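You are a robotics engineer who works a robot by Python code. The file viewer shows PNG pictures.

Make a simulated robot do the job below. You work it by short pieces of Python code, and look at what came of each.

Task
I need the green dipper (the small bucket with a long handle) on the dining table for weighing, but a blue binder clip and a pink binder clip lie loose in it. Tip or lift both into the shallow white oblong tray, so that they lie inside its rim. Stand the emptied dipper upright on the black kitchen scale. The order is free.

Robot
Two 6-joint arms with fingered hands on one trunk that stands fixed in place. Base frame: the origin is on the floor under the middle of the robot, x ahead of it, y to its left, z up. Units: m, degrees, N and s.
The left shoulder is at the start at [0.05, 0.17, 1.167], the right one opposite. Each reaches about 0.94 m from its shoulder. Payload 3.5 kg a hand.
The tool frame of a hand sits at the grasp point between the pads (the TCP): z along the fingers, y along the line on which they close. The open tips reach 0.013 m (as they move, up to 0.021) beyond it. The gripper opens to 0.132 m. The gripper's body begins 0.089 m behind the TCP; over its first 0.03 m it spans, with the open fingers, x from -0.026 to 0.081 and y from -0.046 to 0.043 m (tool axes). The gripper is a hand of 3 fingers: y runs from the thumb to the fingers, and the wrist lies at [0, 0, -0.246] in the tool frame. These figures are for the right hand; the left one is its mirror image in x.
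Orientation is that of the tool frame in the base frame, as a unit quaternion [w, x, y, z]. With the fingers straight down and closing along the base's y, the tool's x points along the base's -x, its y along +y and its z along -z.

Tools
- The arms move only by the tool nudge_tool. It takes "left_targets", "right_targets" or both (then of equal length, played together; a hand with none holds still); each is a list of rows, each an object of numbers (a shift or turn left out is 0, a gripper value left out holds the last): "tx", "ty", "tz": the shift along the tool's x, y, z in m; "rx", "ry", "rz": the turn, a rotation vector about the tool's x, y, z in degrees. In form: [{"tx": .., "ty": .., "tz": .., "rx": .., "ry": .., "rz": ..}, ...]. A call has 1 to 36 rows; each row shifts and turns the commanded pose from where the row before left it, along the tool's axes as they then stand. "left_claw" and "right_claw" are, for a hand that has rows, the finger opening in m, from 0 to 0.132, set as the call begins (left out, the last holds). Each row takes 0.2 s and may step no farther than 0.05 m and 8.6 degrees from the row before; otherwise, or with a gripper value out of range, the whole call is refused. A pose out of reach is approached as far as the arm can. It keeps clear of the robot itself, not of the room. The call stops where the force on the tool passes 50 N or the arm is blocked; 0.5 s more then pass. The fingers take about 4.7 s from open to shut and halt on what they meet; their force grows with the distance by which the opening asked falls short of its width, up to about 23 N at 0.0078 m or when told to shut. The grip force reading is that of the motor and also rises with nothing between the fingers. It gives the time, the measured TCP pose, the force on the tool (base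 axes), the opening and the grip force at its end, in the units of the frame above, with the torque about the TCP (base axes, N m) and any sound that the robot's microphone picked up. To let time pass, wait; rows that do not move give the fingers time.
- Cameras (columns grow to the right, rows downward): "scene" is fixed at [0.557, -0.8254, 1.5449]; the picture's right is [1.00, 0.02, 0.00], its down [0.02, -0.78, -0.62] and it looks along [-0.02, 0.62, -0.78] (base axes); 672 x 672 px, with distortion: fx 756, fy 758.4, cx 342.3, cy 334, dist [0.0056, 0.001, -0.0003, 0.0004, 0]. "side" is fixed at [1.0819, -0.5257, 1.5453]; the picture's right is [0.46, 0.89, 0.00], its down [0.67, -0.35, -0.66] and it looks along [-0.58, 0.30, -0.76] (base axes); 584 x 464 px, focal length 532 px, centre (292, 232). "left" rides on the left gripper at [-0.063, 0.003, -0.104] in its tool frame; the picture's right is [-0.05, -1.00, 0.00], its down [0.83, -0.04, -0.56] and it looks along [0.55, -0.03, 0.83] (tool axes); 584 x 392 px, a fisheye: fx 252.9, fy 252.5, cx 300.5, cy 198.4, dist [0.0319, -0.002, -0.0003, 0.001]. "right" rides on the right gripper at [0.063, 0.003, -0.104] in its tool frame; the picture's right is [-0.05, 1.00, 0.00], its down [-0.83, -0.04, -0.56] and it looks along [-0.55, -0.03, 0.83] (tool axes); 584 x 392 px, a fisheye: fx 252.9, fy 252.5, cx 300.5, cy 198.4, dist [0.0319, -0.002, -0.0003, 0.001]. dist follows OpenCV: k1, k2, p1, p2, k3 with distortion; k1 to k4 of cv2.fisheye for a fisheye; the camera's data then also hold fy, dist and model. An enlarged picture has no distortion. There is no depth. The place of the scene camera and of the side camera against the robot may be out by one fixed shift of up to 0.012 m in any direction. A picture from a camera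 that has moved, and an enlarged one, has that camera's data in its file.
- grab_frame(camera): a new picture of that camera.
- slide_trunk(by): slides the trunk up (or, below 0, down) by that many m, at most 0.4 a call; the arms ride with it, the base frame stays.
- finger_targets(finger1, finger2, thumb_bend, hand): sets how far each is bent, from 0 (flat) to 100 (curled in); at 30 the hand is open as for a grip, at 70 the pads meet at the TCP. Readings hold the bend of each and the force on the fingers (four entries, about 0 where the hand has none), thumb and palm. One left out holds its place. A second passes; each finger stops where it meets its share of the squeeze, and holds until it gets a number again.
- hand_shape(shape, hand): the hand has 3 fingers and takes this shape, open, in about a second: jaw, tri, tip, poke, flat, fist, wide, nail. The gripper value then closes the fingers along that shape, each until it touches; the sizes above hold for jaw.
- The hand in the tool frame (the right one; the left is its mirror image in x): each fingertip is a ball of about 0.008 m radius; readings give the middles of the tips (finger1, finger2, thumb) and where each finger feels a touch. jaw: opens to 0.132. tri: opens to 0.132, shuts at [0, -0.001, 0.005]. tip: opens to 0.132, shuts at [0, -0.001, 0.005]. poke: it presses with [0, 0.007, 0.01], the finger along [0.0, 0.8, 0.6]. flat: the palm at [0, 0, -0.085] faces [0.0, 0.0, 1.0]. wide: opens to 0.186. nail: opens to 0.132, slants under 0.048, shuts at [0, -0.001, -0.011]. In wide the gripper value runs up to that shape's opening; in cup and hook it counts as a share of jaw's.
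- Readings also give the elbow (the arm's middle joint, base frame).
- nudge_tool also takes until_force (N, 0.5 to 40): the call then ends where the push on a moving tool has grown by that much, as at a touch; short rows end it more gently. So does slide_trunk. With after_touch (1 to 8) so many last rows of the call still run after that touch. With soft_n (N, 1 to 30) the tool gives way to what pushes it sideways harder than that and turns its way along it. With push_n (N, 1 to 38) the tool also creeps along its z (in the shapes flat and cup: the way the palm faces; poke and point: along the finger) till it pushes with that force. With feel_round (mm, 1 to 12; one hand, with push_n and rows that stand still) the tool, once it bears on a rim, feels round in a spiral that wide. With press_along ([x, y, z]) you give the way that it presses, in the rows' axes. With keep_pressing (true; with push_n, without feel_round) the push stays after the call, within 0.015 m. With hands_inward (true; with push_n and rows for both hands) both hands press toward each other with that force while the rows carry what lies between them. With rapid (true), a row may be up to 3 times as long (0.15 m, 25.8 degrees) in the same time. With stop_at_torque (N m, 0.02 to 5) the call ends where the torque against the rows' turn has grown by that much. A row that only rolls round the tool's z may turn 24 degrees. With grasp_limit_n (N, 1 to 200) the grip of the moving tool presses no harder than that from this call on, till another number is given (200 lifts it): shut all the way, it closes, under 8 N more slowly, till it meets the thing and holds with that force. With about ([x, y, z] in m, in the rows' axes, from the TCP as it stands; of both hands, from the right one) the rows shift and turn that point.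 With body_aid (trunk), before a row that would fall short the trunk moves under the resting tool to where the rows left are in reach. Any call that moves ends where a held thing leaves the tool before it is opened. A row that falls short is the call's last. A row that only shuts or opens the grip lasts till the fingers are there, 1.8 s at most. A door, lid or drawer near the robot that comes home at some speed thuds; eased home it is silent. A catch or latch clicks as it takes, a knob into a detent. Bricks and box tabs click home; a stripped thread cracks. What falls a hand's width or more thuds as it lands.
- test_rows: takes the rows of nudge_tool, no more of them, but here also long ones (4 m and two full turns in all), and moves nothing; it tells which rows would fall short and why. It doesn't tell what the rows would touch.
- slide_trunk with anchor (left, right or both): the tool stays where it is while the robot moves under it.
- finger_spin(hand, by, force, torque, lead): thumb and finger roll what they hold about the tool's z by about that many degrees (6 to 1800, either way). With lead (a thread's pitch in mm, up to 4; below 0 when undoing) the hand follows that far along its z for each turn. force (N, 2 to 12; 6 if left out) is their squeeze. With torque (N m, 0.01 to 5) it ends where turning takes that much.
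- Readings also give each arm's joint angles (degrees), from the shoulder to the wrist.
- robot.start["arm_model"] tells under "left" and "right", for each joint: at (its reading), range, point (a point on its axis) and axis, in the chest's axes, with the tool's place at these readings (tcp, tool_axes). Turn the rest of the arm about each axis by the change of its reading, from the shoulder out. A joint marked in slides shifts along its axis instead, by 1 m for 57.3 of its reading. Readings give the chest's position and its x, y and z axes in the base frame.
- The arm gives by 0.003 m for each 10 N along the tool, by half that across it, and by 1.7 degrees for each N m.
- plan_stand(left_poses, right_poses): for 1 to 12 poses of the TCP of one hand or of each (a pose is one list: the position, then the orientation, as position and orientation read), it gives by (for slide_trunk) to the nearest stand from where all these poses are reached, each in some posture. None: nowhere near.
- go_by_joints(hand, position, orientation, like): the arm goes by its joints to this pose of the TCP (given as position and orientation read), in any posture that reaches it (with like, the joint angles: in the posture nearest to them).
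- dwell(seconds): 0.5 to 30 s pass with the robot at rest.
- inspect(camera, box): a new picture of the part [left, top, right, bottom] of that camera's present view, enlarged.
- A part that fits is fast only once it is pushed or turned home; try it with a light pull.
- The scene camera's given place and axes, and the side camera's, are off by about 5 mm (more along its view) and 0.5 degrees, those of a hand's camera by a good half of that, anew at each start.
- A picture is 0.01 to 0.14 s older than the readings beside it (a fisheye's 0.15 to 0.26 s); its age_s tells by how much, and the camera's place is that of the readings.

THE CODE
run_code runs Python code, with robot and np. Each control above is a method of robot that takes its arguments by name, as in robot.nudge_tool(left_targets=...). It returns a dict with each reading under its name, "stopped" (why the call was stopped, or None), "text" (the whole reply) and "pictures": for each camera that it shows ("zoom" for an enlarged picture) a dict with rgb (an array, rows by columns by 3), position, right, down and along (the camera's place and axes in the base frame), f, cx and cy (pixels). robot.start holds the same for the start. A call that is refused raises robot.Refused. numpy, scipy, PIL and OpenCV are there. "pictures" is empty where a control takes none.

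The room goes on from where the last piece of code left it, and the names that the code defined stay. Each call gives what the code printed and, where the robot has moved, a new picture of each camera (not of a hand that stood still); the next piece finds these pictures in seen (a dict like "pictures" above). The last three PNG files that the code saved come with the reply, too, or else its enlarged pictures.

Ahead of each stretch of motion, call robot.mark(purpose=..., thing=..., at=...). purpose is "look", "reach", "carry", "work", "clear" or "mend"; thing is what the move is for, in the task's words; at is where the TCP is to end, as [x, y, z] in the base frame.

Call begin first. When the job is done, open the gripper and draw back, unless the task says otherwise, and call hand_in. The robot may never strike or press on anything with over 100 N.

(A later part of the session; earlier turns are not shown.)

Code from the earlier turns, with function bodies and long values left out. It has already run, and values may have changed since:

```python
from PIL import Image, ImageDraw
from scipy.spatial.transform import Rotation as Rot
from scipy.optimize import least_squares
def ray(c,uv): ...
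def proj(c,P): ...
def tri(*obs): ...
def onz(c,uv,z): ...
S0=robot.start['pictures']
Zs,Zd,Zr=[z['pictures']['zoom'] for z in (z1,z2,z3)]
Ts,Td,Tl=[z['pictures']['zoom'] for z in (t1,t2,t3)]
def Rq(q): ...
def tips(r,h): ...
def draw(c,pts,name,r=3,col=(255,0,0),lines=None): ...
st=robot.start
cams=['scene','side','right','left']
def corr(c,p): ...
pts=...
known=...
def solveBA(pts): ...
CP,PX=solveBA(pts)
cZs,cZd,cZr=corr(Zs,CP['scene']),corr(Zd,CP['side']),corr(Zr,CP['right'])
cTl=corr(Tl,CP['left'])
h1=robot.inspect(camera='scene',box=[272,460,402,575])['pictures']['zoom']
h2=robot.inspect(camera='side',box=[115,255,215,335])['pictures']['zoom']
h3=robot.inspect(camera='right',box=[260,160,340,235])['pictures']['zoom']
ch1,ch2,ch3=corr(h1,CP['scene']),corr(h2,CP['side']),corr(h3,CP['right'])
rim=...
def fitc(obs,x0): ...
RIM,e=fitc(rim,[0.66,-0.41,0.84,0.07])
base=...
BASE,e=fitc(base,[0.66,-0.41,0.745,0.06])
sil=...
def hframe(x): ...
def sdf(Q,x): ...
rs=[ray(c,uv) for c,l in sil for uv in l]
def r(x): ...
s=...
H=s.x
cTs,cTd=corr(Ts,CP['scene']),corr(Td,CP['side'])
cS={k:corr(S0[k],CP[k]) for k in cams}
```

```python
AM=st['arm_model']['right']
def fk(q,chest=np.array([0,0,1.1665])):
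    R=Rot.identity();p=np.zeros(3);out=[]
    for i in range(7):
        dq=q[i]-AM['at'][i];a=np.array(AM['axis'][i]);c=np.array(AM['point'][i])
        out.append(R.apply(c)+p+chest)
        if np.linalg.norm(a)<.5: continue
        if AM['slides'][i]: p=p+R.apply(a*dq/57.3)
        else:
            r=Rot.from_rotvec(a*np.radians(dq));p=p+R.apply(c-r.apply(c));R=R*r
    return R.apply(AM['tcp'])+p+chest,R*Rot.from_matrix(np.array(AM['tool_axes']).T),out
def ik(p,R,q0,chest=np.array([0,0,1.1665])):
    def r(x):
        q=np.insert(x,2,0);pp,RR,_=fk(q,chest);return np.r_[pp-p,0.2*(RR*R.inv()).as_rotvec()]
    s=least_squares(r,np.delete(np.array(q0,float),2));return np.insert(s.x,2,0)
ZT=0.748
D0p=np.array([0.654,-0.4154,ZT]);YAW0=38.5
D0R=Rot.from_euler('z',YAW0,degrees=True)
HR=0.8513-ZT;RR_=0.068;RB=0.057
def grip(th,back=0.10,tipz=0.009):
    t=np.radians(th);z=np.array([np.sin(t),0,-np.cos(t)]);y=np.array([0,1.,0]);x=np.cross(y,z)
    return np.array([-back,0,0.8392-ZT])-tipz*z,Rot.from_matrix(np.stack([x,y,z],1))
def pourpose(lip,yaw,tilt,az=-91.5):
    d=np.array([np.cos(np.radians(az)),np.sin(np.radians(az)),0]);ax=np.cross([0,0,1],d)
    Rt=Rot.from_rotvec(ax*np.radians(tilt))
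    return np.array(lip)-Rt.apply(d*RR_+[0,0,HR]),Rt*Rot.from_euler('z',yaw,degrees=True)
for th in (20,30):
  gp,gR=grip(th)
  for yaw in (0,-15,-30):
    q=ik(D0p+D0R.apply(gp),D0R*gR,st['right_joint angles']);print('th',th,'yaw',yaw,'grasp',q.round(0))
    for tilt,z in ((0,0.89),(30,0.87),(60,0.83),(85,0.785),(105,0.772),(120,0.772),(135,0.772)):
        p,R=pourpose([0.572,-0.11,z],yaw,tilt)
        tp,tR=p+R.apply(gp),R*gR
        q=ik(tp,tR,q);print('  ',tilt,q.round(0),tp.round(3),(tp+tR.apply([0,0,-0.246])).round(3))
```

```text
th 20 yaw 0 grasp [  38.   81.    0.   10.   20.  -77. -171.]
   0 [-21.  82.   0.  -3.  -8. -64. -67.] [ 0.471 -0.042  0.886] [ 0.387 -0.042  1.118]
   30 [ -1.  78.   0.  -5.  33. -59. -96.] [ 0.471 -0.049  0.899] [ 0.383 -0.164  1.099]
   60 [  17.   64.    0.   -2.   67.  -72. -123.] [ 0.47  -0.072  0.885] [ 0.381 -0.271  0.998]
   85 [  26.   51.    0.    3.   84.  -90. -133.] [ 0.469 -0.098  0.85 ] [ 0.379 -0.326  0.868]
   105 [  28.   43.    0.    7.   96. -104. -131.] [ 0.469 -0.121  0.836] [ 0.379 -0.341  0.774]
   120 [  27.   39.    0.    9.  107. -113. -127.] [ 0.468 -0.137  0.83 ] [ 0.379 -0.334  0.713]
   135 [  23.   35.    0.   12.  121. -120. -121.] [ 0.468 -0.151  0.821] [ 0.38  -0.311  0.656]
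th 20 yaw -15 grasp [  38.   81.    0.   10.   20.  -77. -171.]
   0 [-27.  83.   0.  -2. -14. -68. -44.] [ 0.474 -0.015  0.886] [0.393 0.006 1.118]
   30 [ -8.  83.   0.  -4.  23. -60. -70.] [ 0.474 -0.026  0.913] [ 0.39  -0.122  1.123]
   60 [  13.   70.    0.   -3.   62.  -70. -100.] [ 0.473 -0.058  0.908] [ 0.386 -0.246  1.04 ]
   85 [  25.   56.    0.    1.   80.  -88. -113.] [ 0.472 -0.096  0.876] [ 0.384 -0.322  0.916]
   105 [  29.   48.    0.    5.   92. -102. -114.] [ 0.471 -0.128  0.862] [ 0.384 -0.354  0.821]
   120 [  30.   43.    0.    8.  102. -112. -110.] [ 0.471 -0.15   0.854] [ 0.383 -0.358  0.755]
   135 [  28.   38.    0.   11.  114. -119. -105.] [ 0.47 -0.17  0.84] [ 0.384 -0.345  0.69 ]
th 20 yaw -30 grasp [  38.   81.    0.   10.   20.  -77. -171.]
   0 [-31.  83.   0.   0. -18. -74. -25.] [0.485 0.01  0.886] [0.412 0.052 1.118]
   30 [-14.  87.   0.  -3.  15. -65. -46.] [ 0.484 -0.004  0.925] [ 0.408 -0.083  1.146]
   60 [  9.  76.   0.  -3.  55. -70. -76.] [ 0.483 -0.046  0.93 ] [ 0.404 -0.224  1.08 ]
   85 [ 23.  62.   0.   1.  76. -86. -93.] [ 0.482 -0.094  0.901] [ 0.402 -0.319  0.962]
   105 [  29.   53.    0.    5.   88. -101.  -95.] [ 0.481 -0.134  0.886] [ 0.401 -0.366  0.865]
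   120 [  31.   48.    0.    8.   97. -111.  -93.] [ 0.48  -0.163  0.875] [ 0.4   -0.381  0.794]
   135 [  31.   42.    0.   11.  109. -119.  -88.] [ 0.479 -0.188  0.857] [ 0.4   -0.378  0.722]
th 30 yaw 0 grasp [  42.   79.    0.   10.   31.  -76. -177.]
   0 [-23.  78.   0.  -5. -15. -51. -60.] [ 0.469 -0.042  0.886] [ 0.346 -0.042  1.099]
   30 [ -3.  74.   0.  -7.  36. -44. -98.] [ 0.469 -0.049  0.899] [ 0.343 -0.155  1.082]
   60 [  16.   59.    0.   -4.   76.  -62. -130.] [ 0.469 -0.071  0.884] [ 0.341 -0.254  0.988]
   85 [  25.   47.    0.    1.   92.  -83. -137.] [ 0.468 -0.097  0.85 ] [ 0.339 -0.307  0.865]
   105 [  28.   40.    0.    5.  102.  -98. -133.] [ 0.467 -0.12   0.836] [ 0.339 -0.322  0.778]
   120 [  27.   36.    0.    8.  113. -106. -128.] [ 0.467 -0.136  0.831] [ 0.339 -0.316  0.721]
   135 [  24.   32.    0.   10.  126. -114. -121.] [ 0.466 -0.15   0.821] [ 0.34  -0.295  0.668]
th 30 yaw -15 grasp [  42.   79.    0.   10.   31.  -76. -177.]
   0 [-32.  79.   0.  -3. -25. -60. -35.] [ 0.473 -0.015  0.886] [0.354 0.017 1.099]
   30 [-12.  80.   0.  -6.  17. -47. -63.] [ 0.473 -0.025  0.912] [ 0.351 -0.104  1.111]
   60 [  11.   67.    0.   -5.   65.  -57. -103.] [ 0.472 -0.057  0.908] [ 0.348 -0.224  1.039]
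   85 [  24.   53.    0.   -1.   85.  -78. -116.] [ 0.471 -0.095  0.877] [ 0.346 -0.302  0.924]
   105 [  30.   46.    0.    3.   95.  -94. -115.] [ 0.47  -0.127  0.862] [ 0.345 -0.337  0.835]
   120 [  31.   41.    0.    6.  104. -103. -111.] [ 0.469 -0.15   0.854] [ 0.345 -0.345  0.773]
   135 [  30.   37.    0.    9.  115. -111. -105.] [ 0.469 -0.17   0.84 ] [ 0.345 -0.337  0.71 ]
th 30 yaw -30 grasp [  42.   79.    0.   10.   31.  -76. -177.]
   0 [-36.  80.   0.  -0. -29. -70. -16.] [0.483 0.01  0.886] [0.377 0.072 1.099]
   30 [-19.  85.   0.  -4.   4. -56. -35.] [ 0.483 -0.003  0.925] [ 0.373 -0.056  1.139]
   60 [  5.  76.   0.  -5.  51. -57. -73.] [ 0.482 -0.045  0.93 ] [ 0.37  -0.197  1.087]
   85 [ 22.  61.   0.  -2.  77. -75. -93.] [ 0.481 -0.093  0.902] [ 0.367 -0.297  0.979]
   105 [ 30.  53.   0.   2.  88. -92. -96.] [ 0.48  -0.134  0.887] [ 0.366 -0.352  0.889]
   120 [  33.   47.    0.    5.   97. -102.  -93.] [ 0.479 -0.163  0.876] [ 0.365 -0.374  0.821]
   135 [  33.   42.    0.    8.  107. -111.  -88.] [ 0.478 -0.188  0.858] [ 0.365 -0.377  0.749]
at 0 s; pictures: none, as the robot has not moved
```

```python
for th in (12,16):
  gp,gR=grip(th)
  for beta in (60,45):
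    q=ik(D0p+D0R.apply(gp),D0R*gR,st['right_joint angles']);print('th',th,'beta',beta,'grasp',q.round(0))
    for tilt,lip,az in ((0,[0.63,-0.25,0.91],-55),(15,[0.61,-0.16,0.90],-70),(35,[0.59,-0.12,0.875],-80),(60,[0.58,-0.11,0.83],-88),(85,[0.575,-0.11,0.785],-93),(105,[0.575,-0.11,0.772],-97),(120,[0.575,-0.11,0.772],-101),(135,[0.575,-0.11,0.772],-112)):
        p,R=pourpose(lip,az+beta,tilt,az)
        tp,tR=p+R.apply(gp),R*gR
        q=ik(tp,tR,q);print('  ',tilt,q.round(1),tp.round(3),(tp+tR.apply([0,0,-0.246])).round(3))
print([onz(cS['scene'],uv,ZT) for uv in [(250,600),(275,360),(295,170)]])
```

```text
th 12 beta 60 grasp [  35.   82.    0.   10.   12.  -79. -166.]
   0 [   5.6   87.1    0.    -1.7    2.3  -75.3 -101. ] [ 0.49  -0.203  0.907] [ 0.439 -0.208  1.147]
   15 [ -5.2  90.    0.   -0.5  11.3 -82.2 -74.2] [ 0.488 -0.081  0.928] [ 0.459 -0.132  1.167]
   35 [ -1.2  88.    0.   -0.4  30.2 -82.2 -68.2] [ 0.486 -0.038  0.941] [ 0.463 -0.16   1.152]
   60 [ 11.1  77.2   0.    0.   55.3 -82.9 -77.6] [ 0.49  -0.051  0.931] [ 0.452 -0.248  1.074]
   85 [ 22.5  62.2   0.    2.6  76.2 -92.7 -90.4] [ 0.488 -0.092  0.903] [ 0.431 -0.327  0.95 ]
   105 [  27.7   52.1    0.     5.5   90.8 -103.4  -94.8] [ 0.484 -0.127  0.888] [ 0.411 -0.359  0.85 ]
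   120 [  28.8   45.1    0.     7.5  103.  -110.8  -96. ] [ 0.478 -0.149  0.877] [ 0.392 -0.357  0.778]
   135 [  25.2   35.8    0.     8.5  121.5 -114.9 -101.7] [ 0.463 -0.153  0.858] [ 0.351 -0.311  0.706]
th 12 beta 45 grasp [  35.   82.    0.   10.   12.  -79. -166.]
   0 [ -0.2  87.1   0.   -1.7  -2.2 -75.3 -79.4] [ 0.491 -0.177  0.907] [ 0.44  -0.168  1.147]
   15 [-10.   91.1   0.    0.5   7.8 -83.8 -54.2] [ 0.496 -0.057  0.933] [ 0.471 -0.095  1.175]
   35 [ -5.1  90.5   0.    0.8  27.  -84.2 -48.6] [ 0.499 -0.018  0.953] [ 0.482 -0.131  1.17 ]
   60 [  8.3  81.3   0.    0.9  52.3 -84.3 -57.6] [ 0.505 -0.04   0.95 ] [ 0.476 -0.231  1.101]
   85 [ 21.   66.8   0.    3.   74.  -93.1 -71.1] [ 0.504 -0.091  0.924] [ 0.455 -0.325  0.981]
   105 [  27.6   56.5    0.     5.7   88.7 -103.6  -76.4] [ 0.499 -0.134  0.908] [ 0.434 -0.37   0.881]
   120 [  29.9   49.2    0.     7.6  100.5 -110.9  -78.1] [ 0.491 -0.162  0.895] [ 0.413 -0.378  0.806]
   135 [  28.5   39.3    0.     8.4  117.2 -114.8  -84.1] [ 0.472 -0.173  0.873] [ 0.365 -0.341  0.729]
th 16 beta 60 grasp [  37.   82.    0.   10.   16.  -78. -168.]
   0 [   6.1   86.3    0.    -2.6    3.3  -70.7 -101.8] [ 0.489 -0.203  0.907] [ 0.421 -0.209  1.143]
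   15 [ -6.   89.7   0.   -1.5  10.  -77.9 -73.3] [ 0.487 -0.081  0.928] [ 0.441 -0.128  1.165]
   35 [ -2.2  88.1   0.   -1.3  28.5 -78.1 -67. ] [ 0.485 -0.037  0.941] [ 0.446 -0.154  1.154]
   60 [ 10.4  77.4   0.   -1.   54.4 -78.6 -76.9] [ 0.489 -0.051  0.932] [ 0.437 -0.24   1.079]
   85 [ 22.5  62.2   0.    1.6  76.3 -88.7 -90.5] [ 0.487 -0.092  0.903] [ 0.416 -0.321  0.958]
   105 [ 28.2  51.9   0.    4.5  90.8 -99.8 -94.9] [ 0.484 -0.127  0.888] [ 0.396 -0.355  0.86 ]
   120 [  29.6   44.8    0.     6.6  102.8 -107.5  -96.1] [ 0.477 -0.149  0.877] [ 0.377 -0.355  0.788]
   135 [  25.9   35.1    0.     7.6  121.6 -111.7 -101.8] [ 0.462 -0.153  0.859] [ 0.336 -0.308  0.716]
th 16 beta 45 grasp [  37.   82.    0.   10.   16.  -78. -168.]
   0 [ -0.7  86.3   0.   -2.6  -3.1 -70.6 -78.6] [ 0.49  -0.177  0.907] [ 0.423 -0.165  1.143]
   15 [-11.5  91.    0.   -0.4   5.2 -80.4 -52.4] [ 0.495 -0.056  0.933] [ 0.455 -0.087  1.174]
   35 [ -6.6  91.    0.    0.   24.1 -81.  -46.6] [ 0.498 -0.017  0.953] [ 0.468 -0.121  1.174]
   60 [  7.3  82.2   0.    0.   50.1 -80.7 -56. ] [ 0.505 -0.039  0.95 ] [ 0.463 -0.222  1.11 ]
   85 [ 20.9  67.5   0.    2.   72.8 -89.4 -70.4] [ 0.503 -0.091  0.925] [ 0.443 -0.319  0.993]
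   105 [  28.    57.     0.     4.7   87.6 -100.1  -76.1] [ 0.499 -0.134  0.909] [ 0.422 -0.367  0.894]
   120 [  30.7   49.4    0.     6.7   99.2 -107.6  -78. ] [ 0.491 -0.162  0.895] [ 0.4   -0.378  0.819]
   135 [  29.7   39.1    0.     7.5  116.  -111.6  -84. ] [ 0.472 -0.173  0.874] [ 0.352 -0.341  0.74 ]
[array([ 0.465 , -0.5484,  0.748 ]), array([ 0.4631, -0.2317,  0.748 ]), array([0.4612, 0.1579, 0.748 ])]
at 0 s; pictures: none, as the robot has not moved
```

```python
from scipy.interpolate import PchipInterpolator, CubicSpline
def pose(r,h='right'): return np.array(r[h+'_position']),Rq(r[h+'_orientation'])
def rows_of(p0,R0,poses):
    rows=[];p,R=p0,R0
    for pn,Rn in poses:
        t=R.inv().apply(pn-p);w=(R.inv()*Rn).as_rotvec(degrees=True)
        rows.append(dict(tx=float(t[0]),ty=float(t[1]),tz=float(t[2]),rx=float(w[0]),ry=float(w[1]),rz=float(w[2])));p,R=pn,Rn
    return rows
def stat(rows):
    a=np.array([[r[k] for k in('tx','ty','tz','rx','ry','rz')] for r in rows]);return len(rows),np.linalg.norm(a[:,:3],axis=1).max().round(4),np.linalg.norm(a[:,3:],axis=1).max().round(2)
def ss(u): u=np.clip(u,0,1);return u*u*(3-2*u)
def bez(P,u):
    P=[np.array(p,float) for p in P]
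    while len(P)>1: P=[a+(b-a)*u for a,b in zip(P[:-1],P[1:])]
    return P[0]
def slerp(A,B,u): return A*Rot.from_rotvec((A.inv()*B).as_rotvec()*u)
gp,gR=grip(12)
Gp,GR=D0p+D0R.apply(gp),D0R*gR
pre=Gp-GR.apply([0,0,0.03])
p0,R0=pose(st)
N=16
poses=[(bez([p0,pre-GR.apply([0,0,0.12]),pre],ss(i/N)),slerp(R0,GR,ss(i/N*1.15))) for i in range(1,N+1)]
rows=rows_of(p0,R0,poses);print(stat(rows),Gp)
tr=robot.test_rows(right_targets=rows+[dict(tz=0.03)]);print(tr['text'])
```

```text
(16, np.float64(0.03), np.float64(4.3)) [ 0.5743 -0.4788  0.848 ]
every row is in reach
right fingertips at the last pose, as now bent (base frame): [[0.519, -0.426, 0.842], [0.537, -0.412, 0.847], [0.62, -0.536, 0.846]]
at 0 s; pictures: scene, side
```

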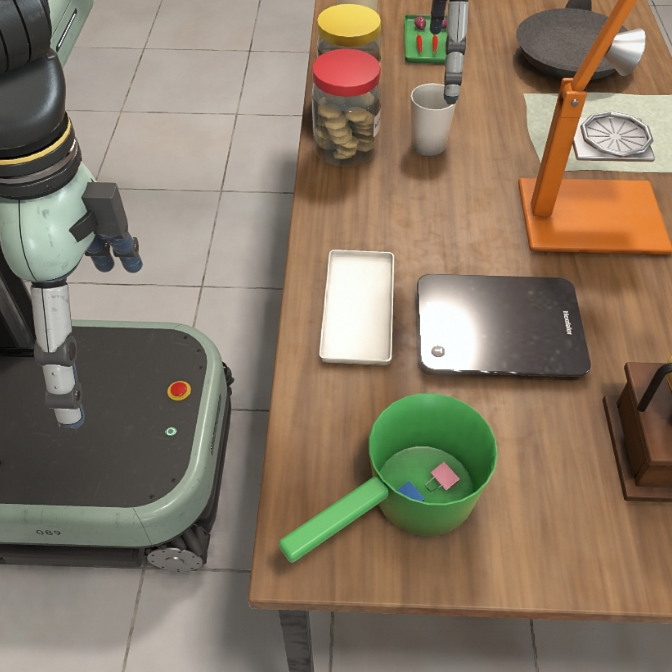

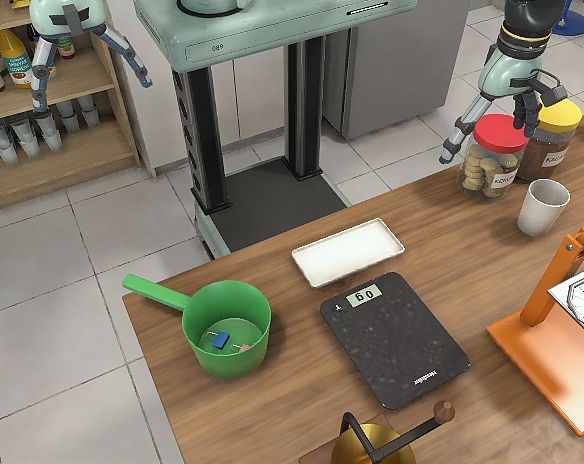

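```python
robot.mark(purpose='reach',thing='green dipper',at=[float(v) for v in Gp])
r1=robot.nudge_tool(right_targets=rows,right_claw=0.05)
print(r1['text']);print(pre)
```

```text
t: 4.5
left_position: [0.6692, 0.0193, 1.0411]
left_orientation: [0.0, 0.0, 1.0, 0.0]
left_contact_force: [-0.3, 0.0, -0.1]
left_ft_torque: [0.01, -0.02, 0.02]
left_width: 0.1317
left_grip_force: 0.2
left_shape: jaw
left_bend: [30.0, 30.0, 30.0]
left_finger forces: [0.1, 0.0, 0.0, 0.0, 0.0, 0.1]
left_fingertips: [[-0.0118, 0.0738, 0.0047], [0.0118, 0.0745, 0.0049], [0.0004, -0.0745, 0.0038]]
left_joint angles: [-13.8, 100.9, 0.0, 13.1, 0.0, -100.9, 103.8]
left_elbow: [0.5723, 0.0417, 1.2707]
right_position: [0.5687, -0.4832, 0.878]
right_orientation: [0.097, -0.325, 0.94, 0.033]
right_contact_force: [0.2, -0.1, 0.4]
right_ft_torque: [0.01, 0.0, -0.01]
right_width: 0.0508
right_grip_force: 0.1
right_shape: jaw
right_bend: [55.0, 55.0, 54.0]
right_finger forces: [0.1, 0.0, 0.0, 0.1, 0.1, 0.0]
right_fingertips: [[0.0121, 0.0319, 0.0045], [-0.0117, 0.032, 0.0047], [-0.0002, -0.0335, 0.0041]]
right_joint angles: [35.6, 85.5, 0.0, 9.8, 11.4, -82.4, -165.0]
right_elbow: [0.4505, -0.4546, 1.1321]
right joints allow a turn about the tool's z of: [330.0, 0.0]
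trunk travel left (down, up): [-0.652, 0.058]
chest position: [0.0002, -0.0004, 1.1665]
chest axes: [[1.0, 0.0, -0.0002], [0.0, 1.0, 0.0006], [0.0002, -0.0006, 1.0]]
[ 0.5694 -0.4827  0.8773]
at 4 s; pictures: scene, right, side
```

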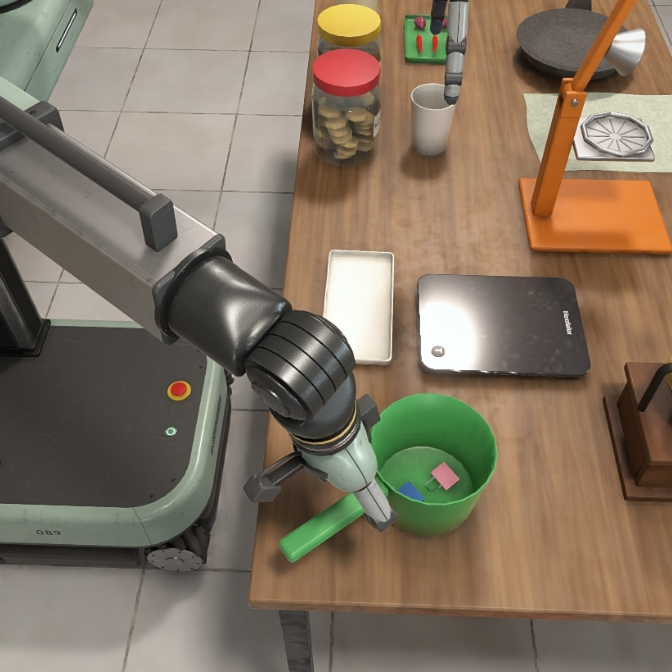

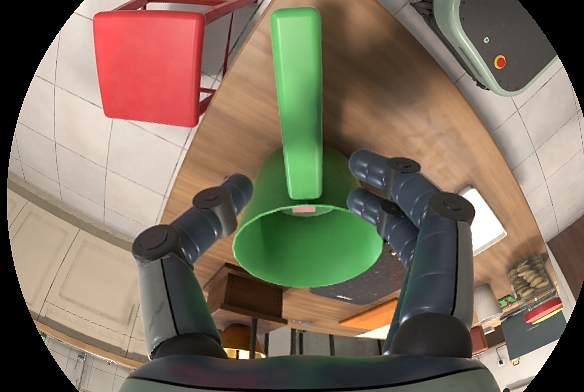

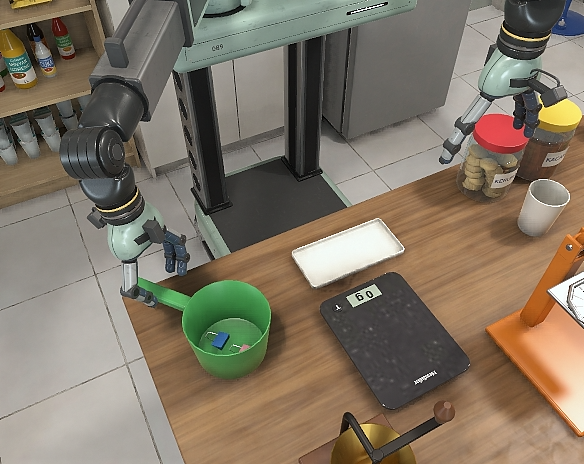

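```python
k1=robot.inspect(camera='scene',box=[300,440,430,560])['pictures']['zoom']
k2=robot.inspect(camera='side',box=[110,235,220,325])['pictures']['zoom']
k3=robot.inspect(camera='right',box=[170,0,450,300])['pictures']['zoom']
tp=tips(r1,'right')
def circ(c,z,r,n=24): a=np.arange(n)*2*np.pi/n;return np.stack([c[0]+r*np.cos(a),c[1]+r*np.sin(a),np.full(n,z)],1)
def drawballs(c,P,rad,name,extra=None):
    im=Image.fromarray(c['rgb']).copy();d=ImageDraw.Draw(im)
    for Q,(u,v),ra in zip(P,proj(c,P),rad):
        r=ra*c['f']/((Q-c['position'])@c['along']);d.ellipse([u-r,v-r,u+r,v+r],outline=(255,0,0))
    if extra is not None:
        for u,v in proj(c,extra): d.ellipse([u-1.5,v-1.5,u+1.5,v+1.5],fill=(255,255,0))
    im.save(name)
hc=np.array([H[:3]+hframe(H).apply(np.array([a,b,c])*(H[5:8]-H[8])) for a in(-1,1) for b in(-1,1) for c in(-1,1)])
P=np.r_[tp,hc];rad=[0.008]*3+[H[8]]*8
drawballs(corr(k1,CP['scene']),P,rad,'k1.png',circ(RIM,RIM[2],RIM[3]))
drawballs(corr(k2,CP['side']),P,rad,'k2.png',circ(RIM,RIM[2],RIM[3]))
drawballs(k3,P,rad,'k3.png',circ(RIM,RIM[2],RIM[3]))
```

```text
at 4 s; pictures: k1.png, k2.png, k3.png
```

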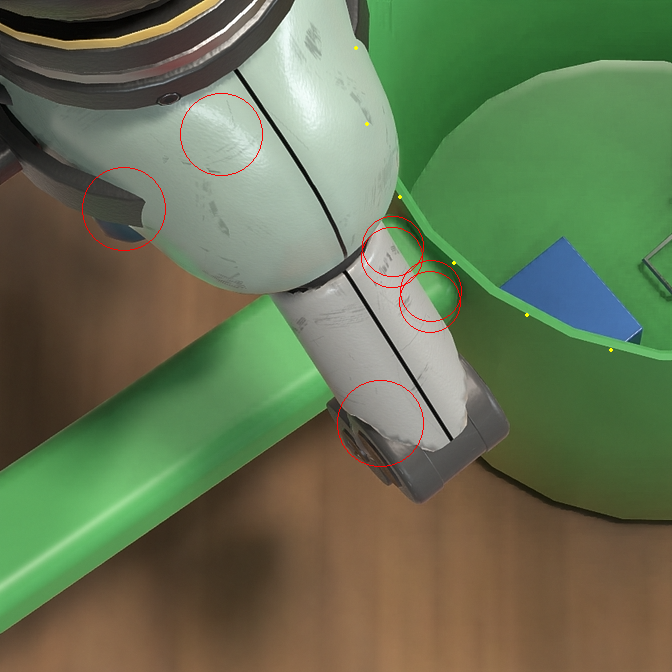

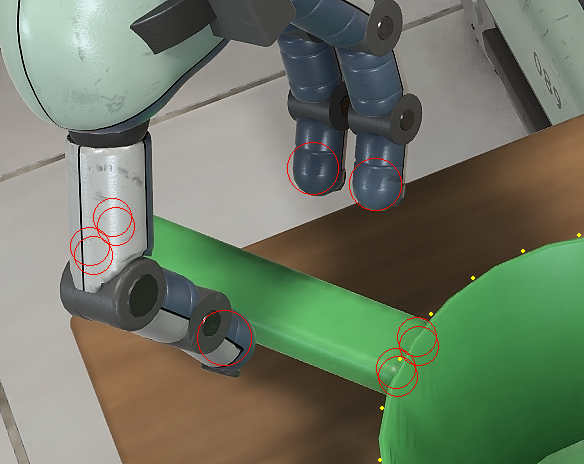

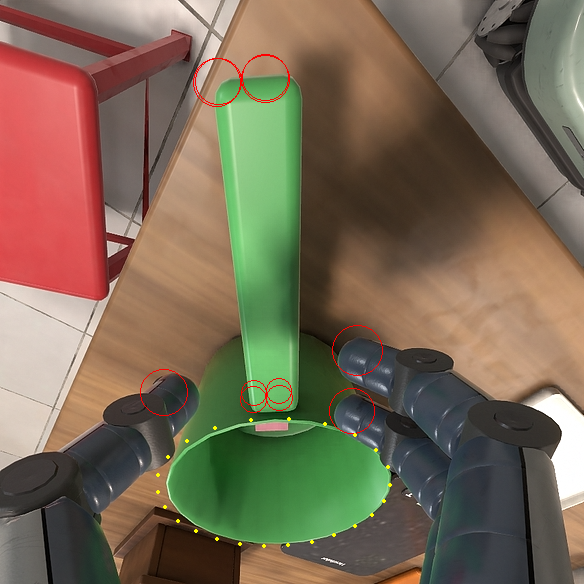

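```python
p1,R1=pose(r1)
def rp(p,R): # right-camera correction, given at start pose, moved to tool orientation R
    M=R*R0.inv();return np.r_[M.apply(p[:3]),M.apply(p[3:6])]
def greenmask(c):
    a=c['rgb'].astype(int);return ((a[...,1]-a[...,0]>12)&(a[...,1]-a[...,2]>12)).astype(np.uint8)
m=greenmask(k3)
sil3=[]
for v in (95,130,170,210,250,290,325):
    u=np.where(m[v,190:330])[0]+190;sil3+= [(u.min()-.5,v),(u.max()+.5,v)]
for u in (235,255,280):
    v=np.where(m[50:120,u])[0]+50;sil3.append((u,v.min()-.5))
sil3+=[(262,411),(285,410)]
print(sil3)
rim3=[(167,487),(176,458),(200,437),(240,423),(275,419),(315,424),(350,436),(378,458),(391,487),(383,511),(350,533),(310,542),(270,544),(225,537),(188,518)]
rimo=[('scene',Zs,rim[0][1]),('side',Zd,rim[1][1]),('right',Zr,rim[2][1]),('r1',k3,rim3)]
silo=[('scene',h1,sil[0][1]),('side',h2,sil[1][1]),('right',h3,sil[2][1]),('r1',k3,sil3)]
known2=known+[('side',k2,(316,169),tp[0]),('side',k2,(377,185),tp[1]),('side',k2,(229,339),tp[2]),
 ('r1',k3,(361,361),tp[0]),('r1',k3,(356,416),tp[1]),('r1',k3,(176,396),tp[2])]
names=list(pts)
pre_r={}
def fray(c,uv,p):
    key=(id(c),uv)
    if key not in pre_r: pre_r[key]=ray(c,uv)
    o,d=pre_r[key];return o+p[:3],d+np.cross(p[3:6],d)
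def res(x,rep=False):
    P={k:x[6*i:6*i+6].copy() for i,k in enumerate(cams)};sh=x[24:27];RM=x[27:31];HH=x[31:40];X=x[40:].reshape(-1,3);r=[]
    for k in cams:
        s=(0.005,0.0087) if k in('scene','side') else (0.003,0.005)
        r+=list(P[k][:3]/s[0])+list(P[k][3:]/s[1])
    r+=list(sh/0.006);P['scene'][:3]+=sh;P['side'][:3]+=sh;P['r1']=rp(P['right'],R1)
    def e(k,c,uv,Q):
        o,d=fray(c,uv,P[k]);v=Q-o;return v-d*(v@d)/(d@d)
    for n,Q in zip(names,X):
        for k,c,uv in pts[n]: r+=list(e(k,c,uv,Q)/0.001)
    for k,c,uv,Q in known2:
        r+=list(e(k,c,uv,Q)/0.001)
        if rep: print(k,e(k,c,uv,Q))
    for k,c,l in rimo:
        for uv in l:
            o,d=fray(c,uv,P[k]);Q=o+d*(RM[2]-o[2])/d[2];r.append((np.linalg.norm(Q[:2]-RM[:2])-RM[3])/0.001)
    for k,c,l in silo:
        for uv in l:
            o,d=fray(c,uv,P[k]);t=(HH[2]-o[2])/d[2]+np.linspace(-0.02,0.02,161);r.append(sdf(o+t[:,None]*d,HH).min()/0.0005)
    if rep: return P,RM,HH,dict(zip(names,X)),np.std(r)
    return np.array(r)
x0=np.r_[np.zeros(27),RIM,H,np.array([PX[n] for n in names]).ravel()]
s=least_squares(res,x0,loss='soft_l1',x_scale=0.01,max_nfev=25)
CP2,RIM2,H2,PX2,e=res(s.x,True);print(CP2,RIM2,H2,np.degrees(H2[3:5]),e,sep='\n')
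for k,v in PX2.items(): print(k,v)
```

```text
[(np.float64(214.5), 95), (np.float64(300.5), 95), (np.float64(217.5), 130), (np.float64(301.5), 130), (np.float64(221.5), 170), (np.float64(300.5), 170), (np.float64(226.5), 210), (np.float64(299.5), 210), (np.float64(231.5), 250), (np.float64(298.5), 250), (np.float64(236.5), 290), (np.float64(297.5), 290), (np.float64(240.5), 325), (np.float64(297.5), 325), (235, np.float64(77.5)), (255, np.float64(76.5)), (280, np.float64(74.5)), (262, 411), (285, 410)]
scene [-0.0001 -0.0006 -0.0005]
scene [ 0.0009 -0.     -0.0004]
scene [-0.0003 -0.0001  0.0001]
side [ 0.0004  0.     -0.0006]
side [-0.0002 -0.0005  0.0004]
side [ 0.0008  0.     -0.0006]
side [0.0003 0.0002 0.    ]
side [-0.0004  0.0008  0.0011]
side [ 0.     -0.0006 -0.0001]
side [ 0.0001 -0.0002 -0.0001]
side [-0.0001 -0.0009  0.0001]
r1 [-0.0004 -0.     -0.0002]
r1 [0.0003 0.     0.0002]
r1 [0.0004 0.0007 0.0006]
{'scene': array([ 0.009 , -0.0032,  0.0045,  0.0066, -0.0077,  0.0111]), 'side': array([ 0.0022, -0.0054,  0.0094,  0.0008, -0.0046, -0.0059]), 'right': array([-0.0055, -0.0029,  0.0041, -0.002 , -0.0012,  0.0052]), 'left': array([-0.0013,  0.0007, -0.0001,  0.001 ,  0.0009, -0.0033]), 'r1': array([-0.0032, -0.0061,  0.0029, -0.0017, -0.0029,  0.0047])}
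[ 0.6525 -0.4154  0.8505  0.0681]
[ 0.5524 -0.4952  0.8377  0.6731  0.0051  0.0613  0.0117  0.008   0.0039]
[38.5668  0.2898]
0.7604453471957403
corner [ 0.4617 -0.549   0.7442]
T [ 0.676  -0.2241  0.7693]
logo [ 0.8521 -0.1685  0.7676]
tray_xy [ 0.5205 -0.2325  0.7551]
tray_Xy [ 0.6134 -0.2349  0.757 ]
tray_XY [ 0.6183 -0.0375  0.7578]
tray_xY [ 0.5269 -0.036   0.7572]
lamp [ 0.8241 -0.0172  0.7581]
d1 [ 0.6635 -0.1984  0.7673]
d2 [ 0.6875 -0.1387  0.7663]
pink1 [ 0.6603 -0.3973  0.7593]
pink2 [ 0.676  -0.385   0.7647]
blue1 [ 0.6347 -0.4112  0.7641]
hend [ 0.5064 -0.5305  0.8425]
pink3 [ 0.6926 -0.4061  0.7648]
pink4 [ 0.6775 -0.4179  0.7579]
at 4 s; pictures: none, as the robot has not moved
```

```python
CP=CP2;ZT=0.746;D0p=np.array([0.6527,-0.4154,ZT]);HR=0.8505-ZT
_,gR=grip(12);gp=np.array([-0.10,0,0.8373-ZT])-0.0045*gR.apply([0,0,1])+np.array([0,0.0005,0])
Gp,GR=D0p+D0R.apply(gp),D0R*gR
N=6
rows=rows_of(p1,R1,[(p1+(Gp-p1)*ss(i/N),R1) for i in range(1,N+1)])
robot.mark(purpose='reach',thing='green dipper',at=[float(v) for v in Gp])
r2=robot.nudge_tool(right_targets=rows,right_claw=0.038)
def show(r): print(r['stopped']);print('\n'.join(l for l in r['text'].split('\n') if not l.startswith('left_') and not l.startswith('chest axes')))
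print(Gp,r2['right_position'],r2['right_contact_force'],r2['stopped'])
if r2['stopped'] is None and np.linalg.norm(Gp-r2['right_position'])<0.0025:
    r3=robot.nudge_tool(right_targets=[{}],right_claw=0.0)
    show(r3);print(tips(r3,'right'))
```

```text
[ 0.5734 -0.4778  0.8417] [0.5729, -0.4763, 0.8419] [-0.5, 0.4, 0.4] None
None
t: 7.4
right_position: [0.5729, -0.4763, 0.8418]
right_orientation: [0.097, -0.326, 0.94, 0.034]
right_contact_force: [-1.8, 0.0, 0.0]
right_mean force: [0.38, 0.02, 0.13]
right_ft_torque: [0.01, 0.03, 0.01]
right_width: 0.0198
right_grip_force: 23.3
right_shape: jaw
right_bend: [65.0, 65.0, 64.0]
right_finger forces: [10.7, 10.8, 0.0, 0.1, 21.3, 0.0]
right_fingertips: [[0.0126, 0.0159, 0.0049], [-0.0122, 0.0172, 0.0058], [0.0005, -0.0176, 0.0037]]
right_touch: [[0.0102, 0.0114, 0.0056], [-0.012, 0.0111, 0.006], [-0.0001, -0.0126, 0.0034]]
right_joint angles: [34.9, 82.1, 0.0, 10.0, 11.5, -79.0, -165.0]
right_elbow: [0.4525, -0.4484, 1.1001]
right joints allow a turn about the tool's z of: [330.0, 0.0]
trunk travel left (down, up): [-0.652, 0.058]
chest position: [0.0002, -0.0004, 1.1664]
[[ 0.5542 -0.4708  0.8344]
 [ 0.5726 -0.4547  0.8386]
 [ 0.584  -0.49    0.8381]]
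at 7 s; pictures: scene, right, side
```

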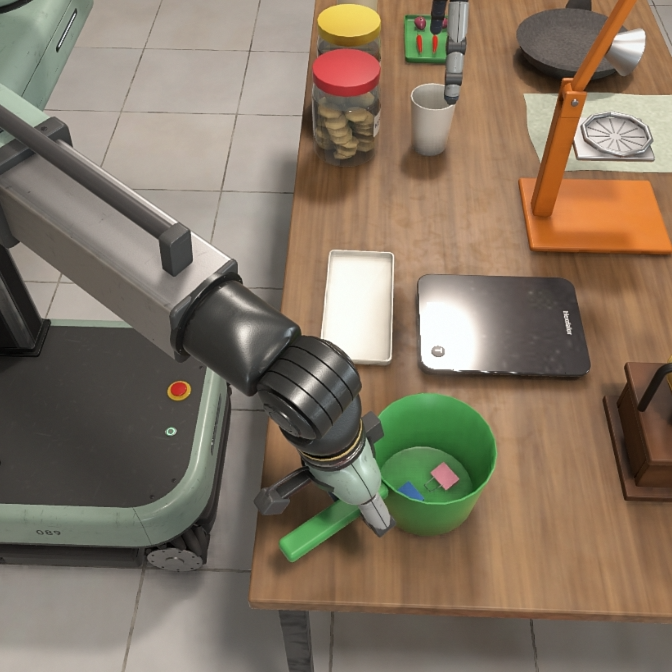

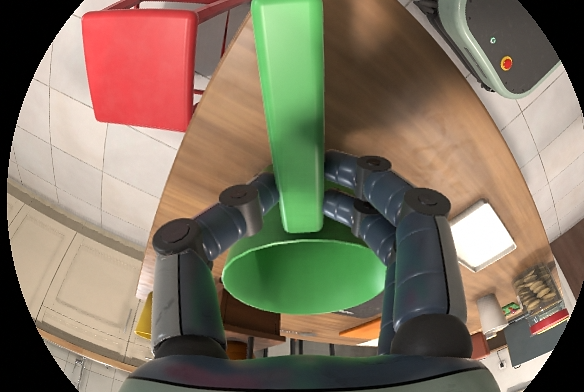

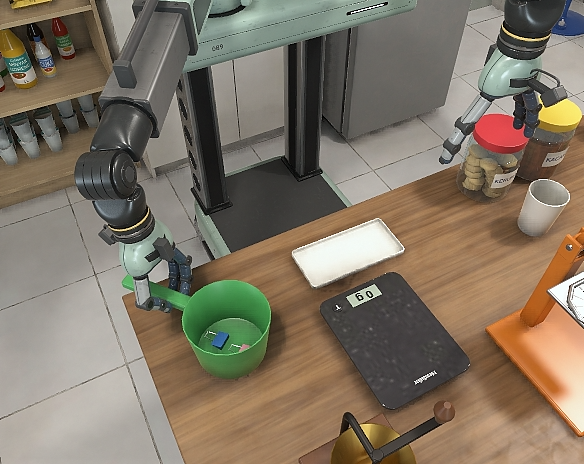

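```python
p3,R3=pose(r3)
gp,gR=D0R.inv().apply(p3-D0p),D0R.inv()*R3
g3=robot.inspect(camera='right',box=[200,120,420,330])['pictures']['zoom']
ref_right=seen['right']
N=7
tgt=p3+np.array([-0.002,0.012,0.05])
rows=rows_of(p3,R3,[(bez([p3,p3+[0,0,0.03],tgt],ss(i/N)),R3) for i in range(1,N+1)])
pp,PR=pourpose([0.575,-0.11,0.80],-92+50,75,-92)
robot.mark(purpose='carry',thing='green dipper',at=[float(v) for v in pp+PR.apply(gp)])
r4=robot.nudge_tool(right_targets=rows);show(r4);print(tgt)
g4=robot.inspect(camera='right',box=[200,120,420,330])['pictures']['zoom']
def dip(r,gp_=None,gR_=None):
    p,R=pose(r);DR=R*gR.inv();return p-DR.apply(gp),DR
def model(Dp,DR): return np.r_[Dp+DR.apply(circ([0,0],HR,0.068,36)),Dp+DR.apply(circ([0,0],0,0.055,24))]
k=robot.inspect(camera='side',box=[110,220,300,390])['pictures']['zoom']
drawballs(corr(k,CP['side']),tips(r4,'right'),[.008]*3,'k2.png',model(*dip(r4)))
Image.fromarray(np.hstack([g3['rgb'],g4['rgb']])).save('k3.png')
```

```text
None
t: 9.2
right_position: [0.571, -0.4635, 0.8925]
right_orientation: [0.096, -0.325, 0.94, 0.033]
right_contact_force: [-0.6, -0.3, -0.9]
right_ft_torque: [-0.08, 0.06, -0.01]
right_width: 0.0199
right_grip_force: 23.2
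right_shape: jaw
right_bend: [65.0, 65.0, 64.0]
right_finger forces: [11.4, 10.6, 0.1, 0.1, 21.8, 0.0]
right_fingertips: [[0.0126, 0.0159, 0.0049], [-0.0122, 0.0172, 0.0058], [-0.0003, -0.0189, 0.0038]]
right_touch: [[0.011, 0.0109, 0.0049], [-0.0114, 0.0111, 0.0048], [-0.0007, -0.0135, 0.0038]]
right_joint angles: [34.0, 86.9, 0.0, 9.3, 11.2, -83.4, -163.2]
right_elbow: [0.4473, -0.4399, 1.1402]
right joints allow a turn about the tool's z of: [330.0, 0.0]
trunk travel left (down, up): [-0.652, 0.058]
chest position: [0.0003, -0.0004, 1.1665]
[ 0.5709 -0.4643  0.8918]
at 9 s; pictures: scene, right, side, k2.png, k3.png
```

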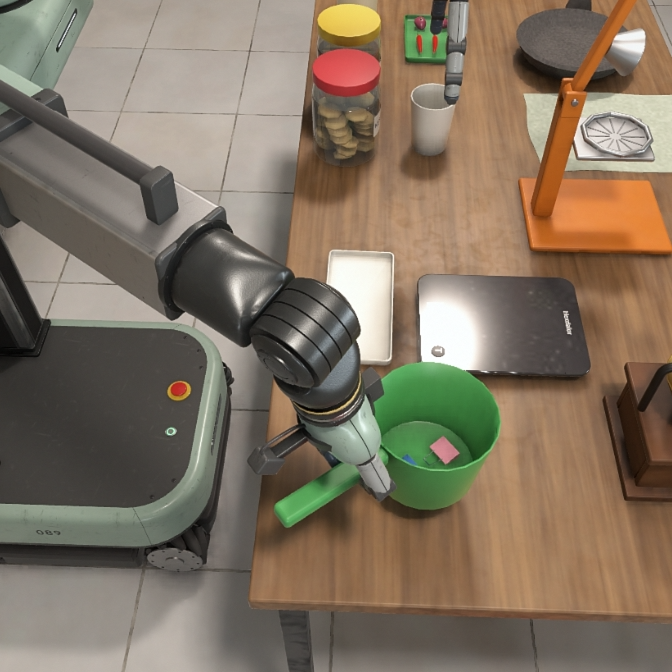

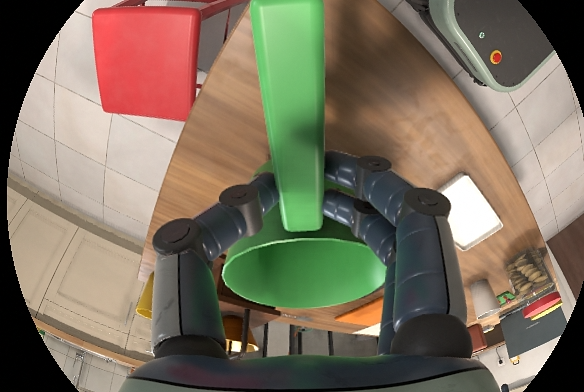

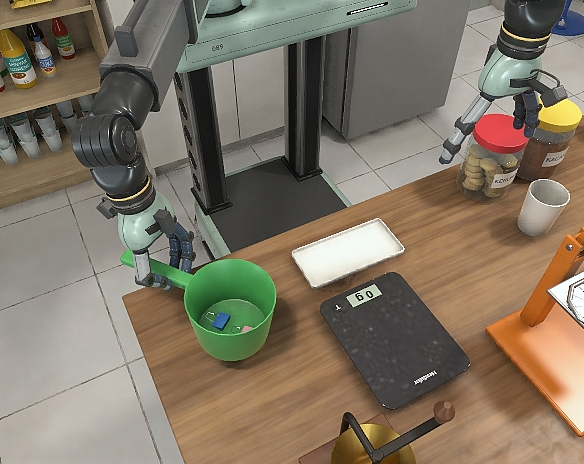

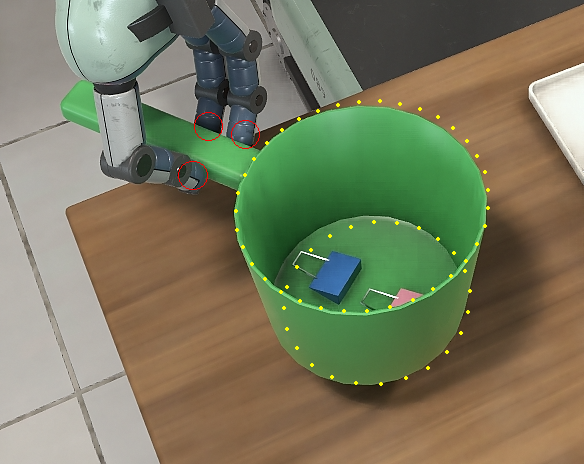

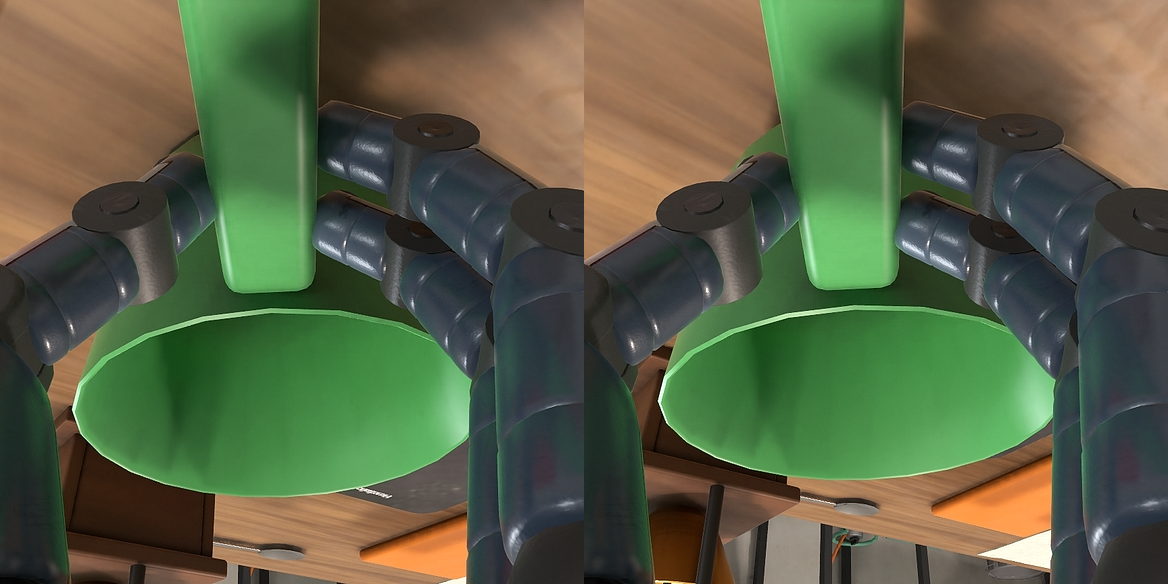

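```python
BETA=48
def tool_from(lip,tilt,az,beta=None):
    p,R=pourpose(lip,az+(BETA if beta is None else beta),tilt,az);return p+R.apply(gp),R*gR
p4,R4=pose(r4)
pe,Re=tool_from([0.574,-0.112,0.815],75,-90)
def carry(u):
    az=(YAW0-BETA)+(-90-(YAW0-BETA))*(1-(1-u)**1.3)
    tilt=75*np.clip((u-0.3)/0.7,0,1)**1.8
    _,R=tool_from([0,0,0],tilt,az)
    return bez([p4,p4+[-0.01,0.14,0.03],[0.505,-0.085,0.93],pe],u),R
N=32
posesC=[carry(ss(i/N)) for i in range(1,N+1)]
q=np.array(r4['right_joint angles'])
for p,R in posesC[1::2]:
    q=ik(p,R,q);DR=R*gR.inv();Dp=p-DR.apply(gp);M=model(Dp,DR);lip=M[:36][M[:36,2].argmin()]
    print(q.round(1),p.round(3),'tilt',round(np.degrees(np.arccos(DR.apply([0,0,1])[2]))),'lip',lip.round(3),'z',M[:,2].min().round(3),M[:,2].max().round(3))
rowsC=rows_of(p4,R4,posesC);print(stat(rowsC))
more=[tool_from([0.574,-0.112,z],t,a) for t,z,a in((90,.78,-92),(105,.772,-96),(120,.772,-101),(130,.772,-108))]
print(robot.test_rows(right_targets=rows_of(p4,R4,posesC+more))['text'])
g5=robot.inspect(camera='right',box=[200,120,420,330])['pictures']['zoom']
Image.fromarray(np.hstack([g4['rgb'],g5['rgb']])).save('k3.png')
```

```text
code17:17: RuntimeWarning: invalid value encountered in arccos
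  print(q.round(1),p.round(3),'tilt',round(np.degrees(np.arccos(DR.apply([0,0,1])[2]))),'lip',lip.round(3),'z',M[:,2].min().round(3),M[:,2].max().round(3))
Traceback (most recent call last):
  File "code17", line 17, in <module>
    print(q.round(1),p.round(3),'tilt',round(np.degrees(np.arccos(DR.apply([0,0,1])[2]))),'lip',lip.round(3),'z',M[:,2].min().round(3),M[:,2].max().round(3))
                                       ~~~~~^^^^^^^^^^^^^^^^^^^^^^^^^^^^^^^^^^^^^^^^^^^^^
ValueError: cannot convert float NaN to integer
at 9 s; pictures: none, as the robot has not moved
```

```python
def chk(poses,q,chest=np.array([0,0,1.1665])):
    q=np.array(q)
    for p,R in poses:
        q=ik(p,R,q,chest);DR=R*gR.inv();Dp=p-DR.apply(gp);M=model(Dp,DR);lip=M[:36][M[:36,2].argmin()]
        print(q.round(1),p.round(3),'tilt',round(np.degrees(np.arccos(min(1,DR.apply([0,0,1])[2])))),'lip',lip.round(3),'z',M[:,2].min().round(3),M[:,2].max().round(3))
chk(posesC[1::2],r4['right_joint angles'])
rowsC=rows_of(p4,R4,posesC);print(stat(rowsC))
more=[tool_from([0.574,-0.112,z],t,a) for t,z,a in((90,.78,-92),(105,.772,-96),(120,.772,-101),(130,.772,-108))]
print(robot.test_rows(right_targets=rows_of(p4,R4,posesC+more))['text'])
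g5=robot.inspect(camera='right',box=[200,120,420,330])['pictures']['zoom']
Image.fromarray(np.hstack([g4['rgb'],g5['rgb']])).save('k3.png')
```

```text
[  33.6   86.7    0.     9.1   11.2  -83.  -161.7] [ 0.571 -0.459  0.894] tilt 0 lip [ 0.706 -0.358  0.902] z 0.798 0.902
[  32.4   87.     0.     8.4   10.9  -82.3 -157.2] [ 0.569 -0.445  0.896] tilt 0 lip [ 0.71  -0.352  0.905] z 0.8 0.905
[  30.4   87.3    0.     7.4   10.3  -81.4 -150.1] [ 0.567 -0.422  0.9  ] tilt 0 lip [ 0.715 -0.343  0.909] z 0.804 0.909
[  27.4   87.7    0.     6.1    9.2  -80.2 -140.6] [ 0.563 -0.392  0.905] tilt 0 lip [ 0.72  -0.329  0.914] z 0.809 0.914
[  23.3   88.2    0.     4.6    7.5  -79.  -129. ] [ 0.558 -0.354  0.91 ] tilt 0 lip [ 0.721 -0.312  0.919] z 0.814 0.919
[  18.2   88.7    0.     3.2    5.2  -78.1 -115.6] [ 0.551 -0.311  0.915] tilt 0 lip [ 0.7   -0.347  0.924] z 0.819 0.924
[  12.9   89.4    0.     2.4    3.9  -79.9 -101.7] [ 0.543 -0.265  0.92 ] tilt 3 lip [ 0.686 -0.323  0.923] z 0.819 0.929
[  8.8  90.1   0.    2.2   5.8 -83.5 -89. ] [ 0.534 -0.22   0.924] tilt 8 lip [ 0.667 -0.296  0.914] z 0.813 0.933
[  6.7  90.3   0.    2.2  11.1 -86.9 -78.5] [ 0.525 -0.177  0.928] tilt 16 lip [ 0.646 -0.269  0.9  ] z 0.803 0.937
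[  6.6  89.6   0.    2.1  19.5 -88.8 -70.7] [ 0.517 -0.141  0.932] tilt 25 lip [ 0.624 -0.24   0.881] z 0.792 0.94
[  8.   87.7   0.    1.9  29.6 -89.1 -65.8] [ 0.511 -0.112  0.935] tilt 36 lip [ 0.604 -0.21   0.861] z 0.785 0.942
[ 10.4  84.7   0.    1.6  40.4 -88.6 -64.1] [ 0.506 -0.091  0.938] tilt 48 lip [ 0.589 -0.18   0.843] z 0.782 0.944
[ 12.9  80.9   0.    1.4  50.5 -88.2 -64.7] [ 0.503 -0.078  0.941] tilt 58 lip [ 0.579 -0.153  0.829] z 0.785 0.945
[ 14.9  77.2   0.    1.4  58.9 -88.6 -66.5] [ 0.502 -0.072  0.943] tilt 67 lip [ 0.574 -0.131  0.821] z 0.792 0.946
[ 16.2  74.5   0.    1.6  64.4 -89.5 -68.1] [ 0.501 -0.069  0.944] tilt 73 lip [ 0.572 -0.117  0.816] z 0.798 0.946
[ 16.6  73.5   0.    1.7  66.3 -90.  -68.7] [ 0.501 -0.068  0.945] tilt 75 lip [ 0.572 -0.112  0.815] z 0.801 0.946
(32, np.float64(0.0236), np.float64(6.26))
right hand would fall short: row 35, 36 (row 35: the arm would meet the robot's body; short by 0.031 m and 16.0 degrees; the last pose is in reach with the trunk moved by -0.2 m; with body_aid the robot looks for a place from which the rows are in reach)
right fingertips at the last pose, as now bent (base frame): [[0.478, -0.175, 0.902], [0.497, -0.175, 0.888], [0.47, -0.152, 0.874]]
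at 9 s; pictures: scene, side, k3.png
```

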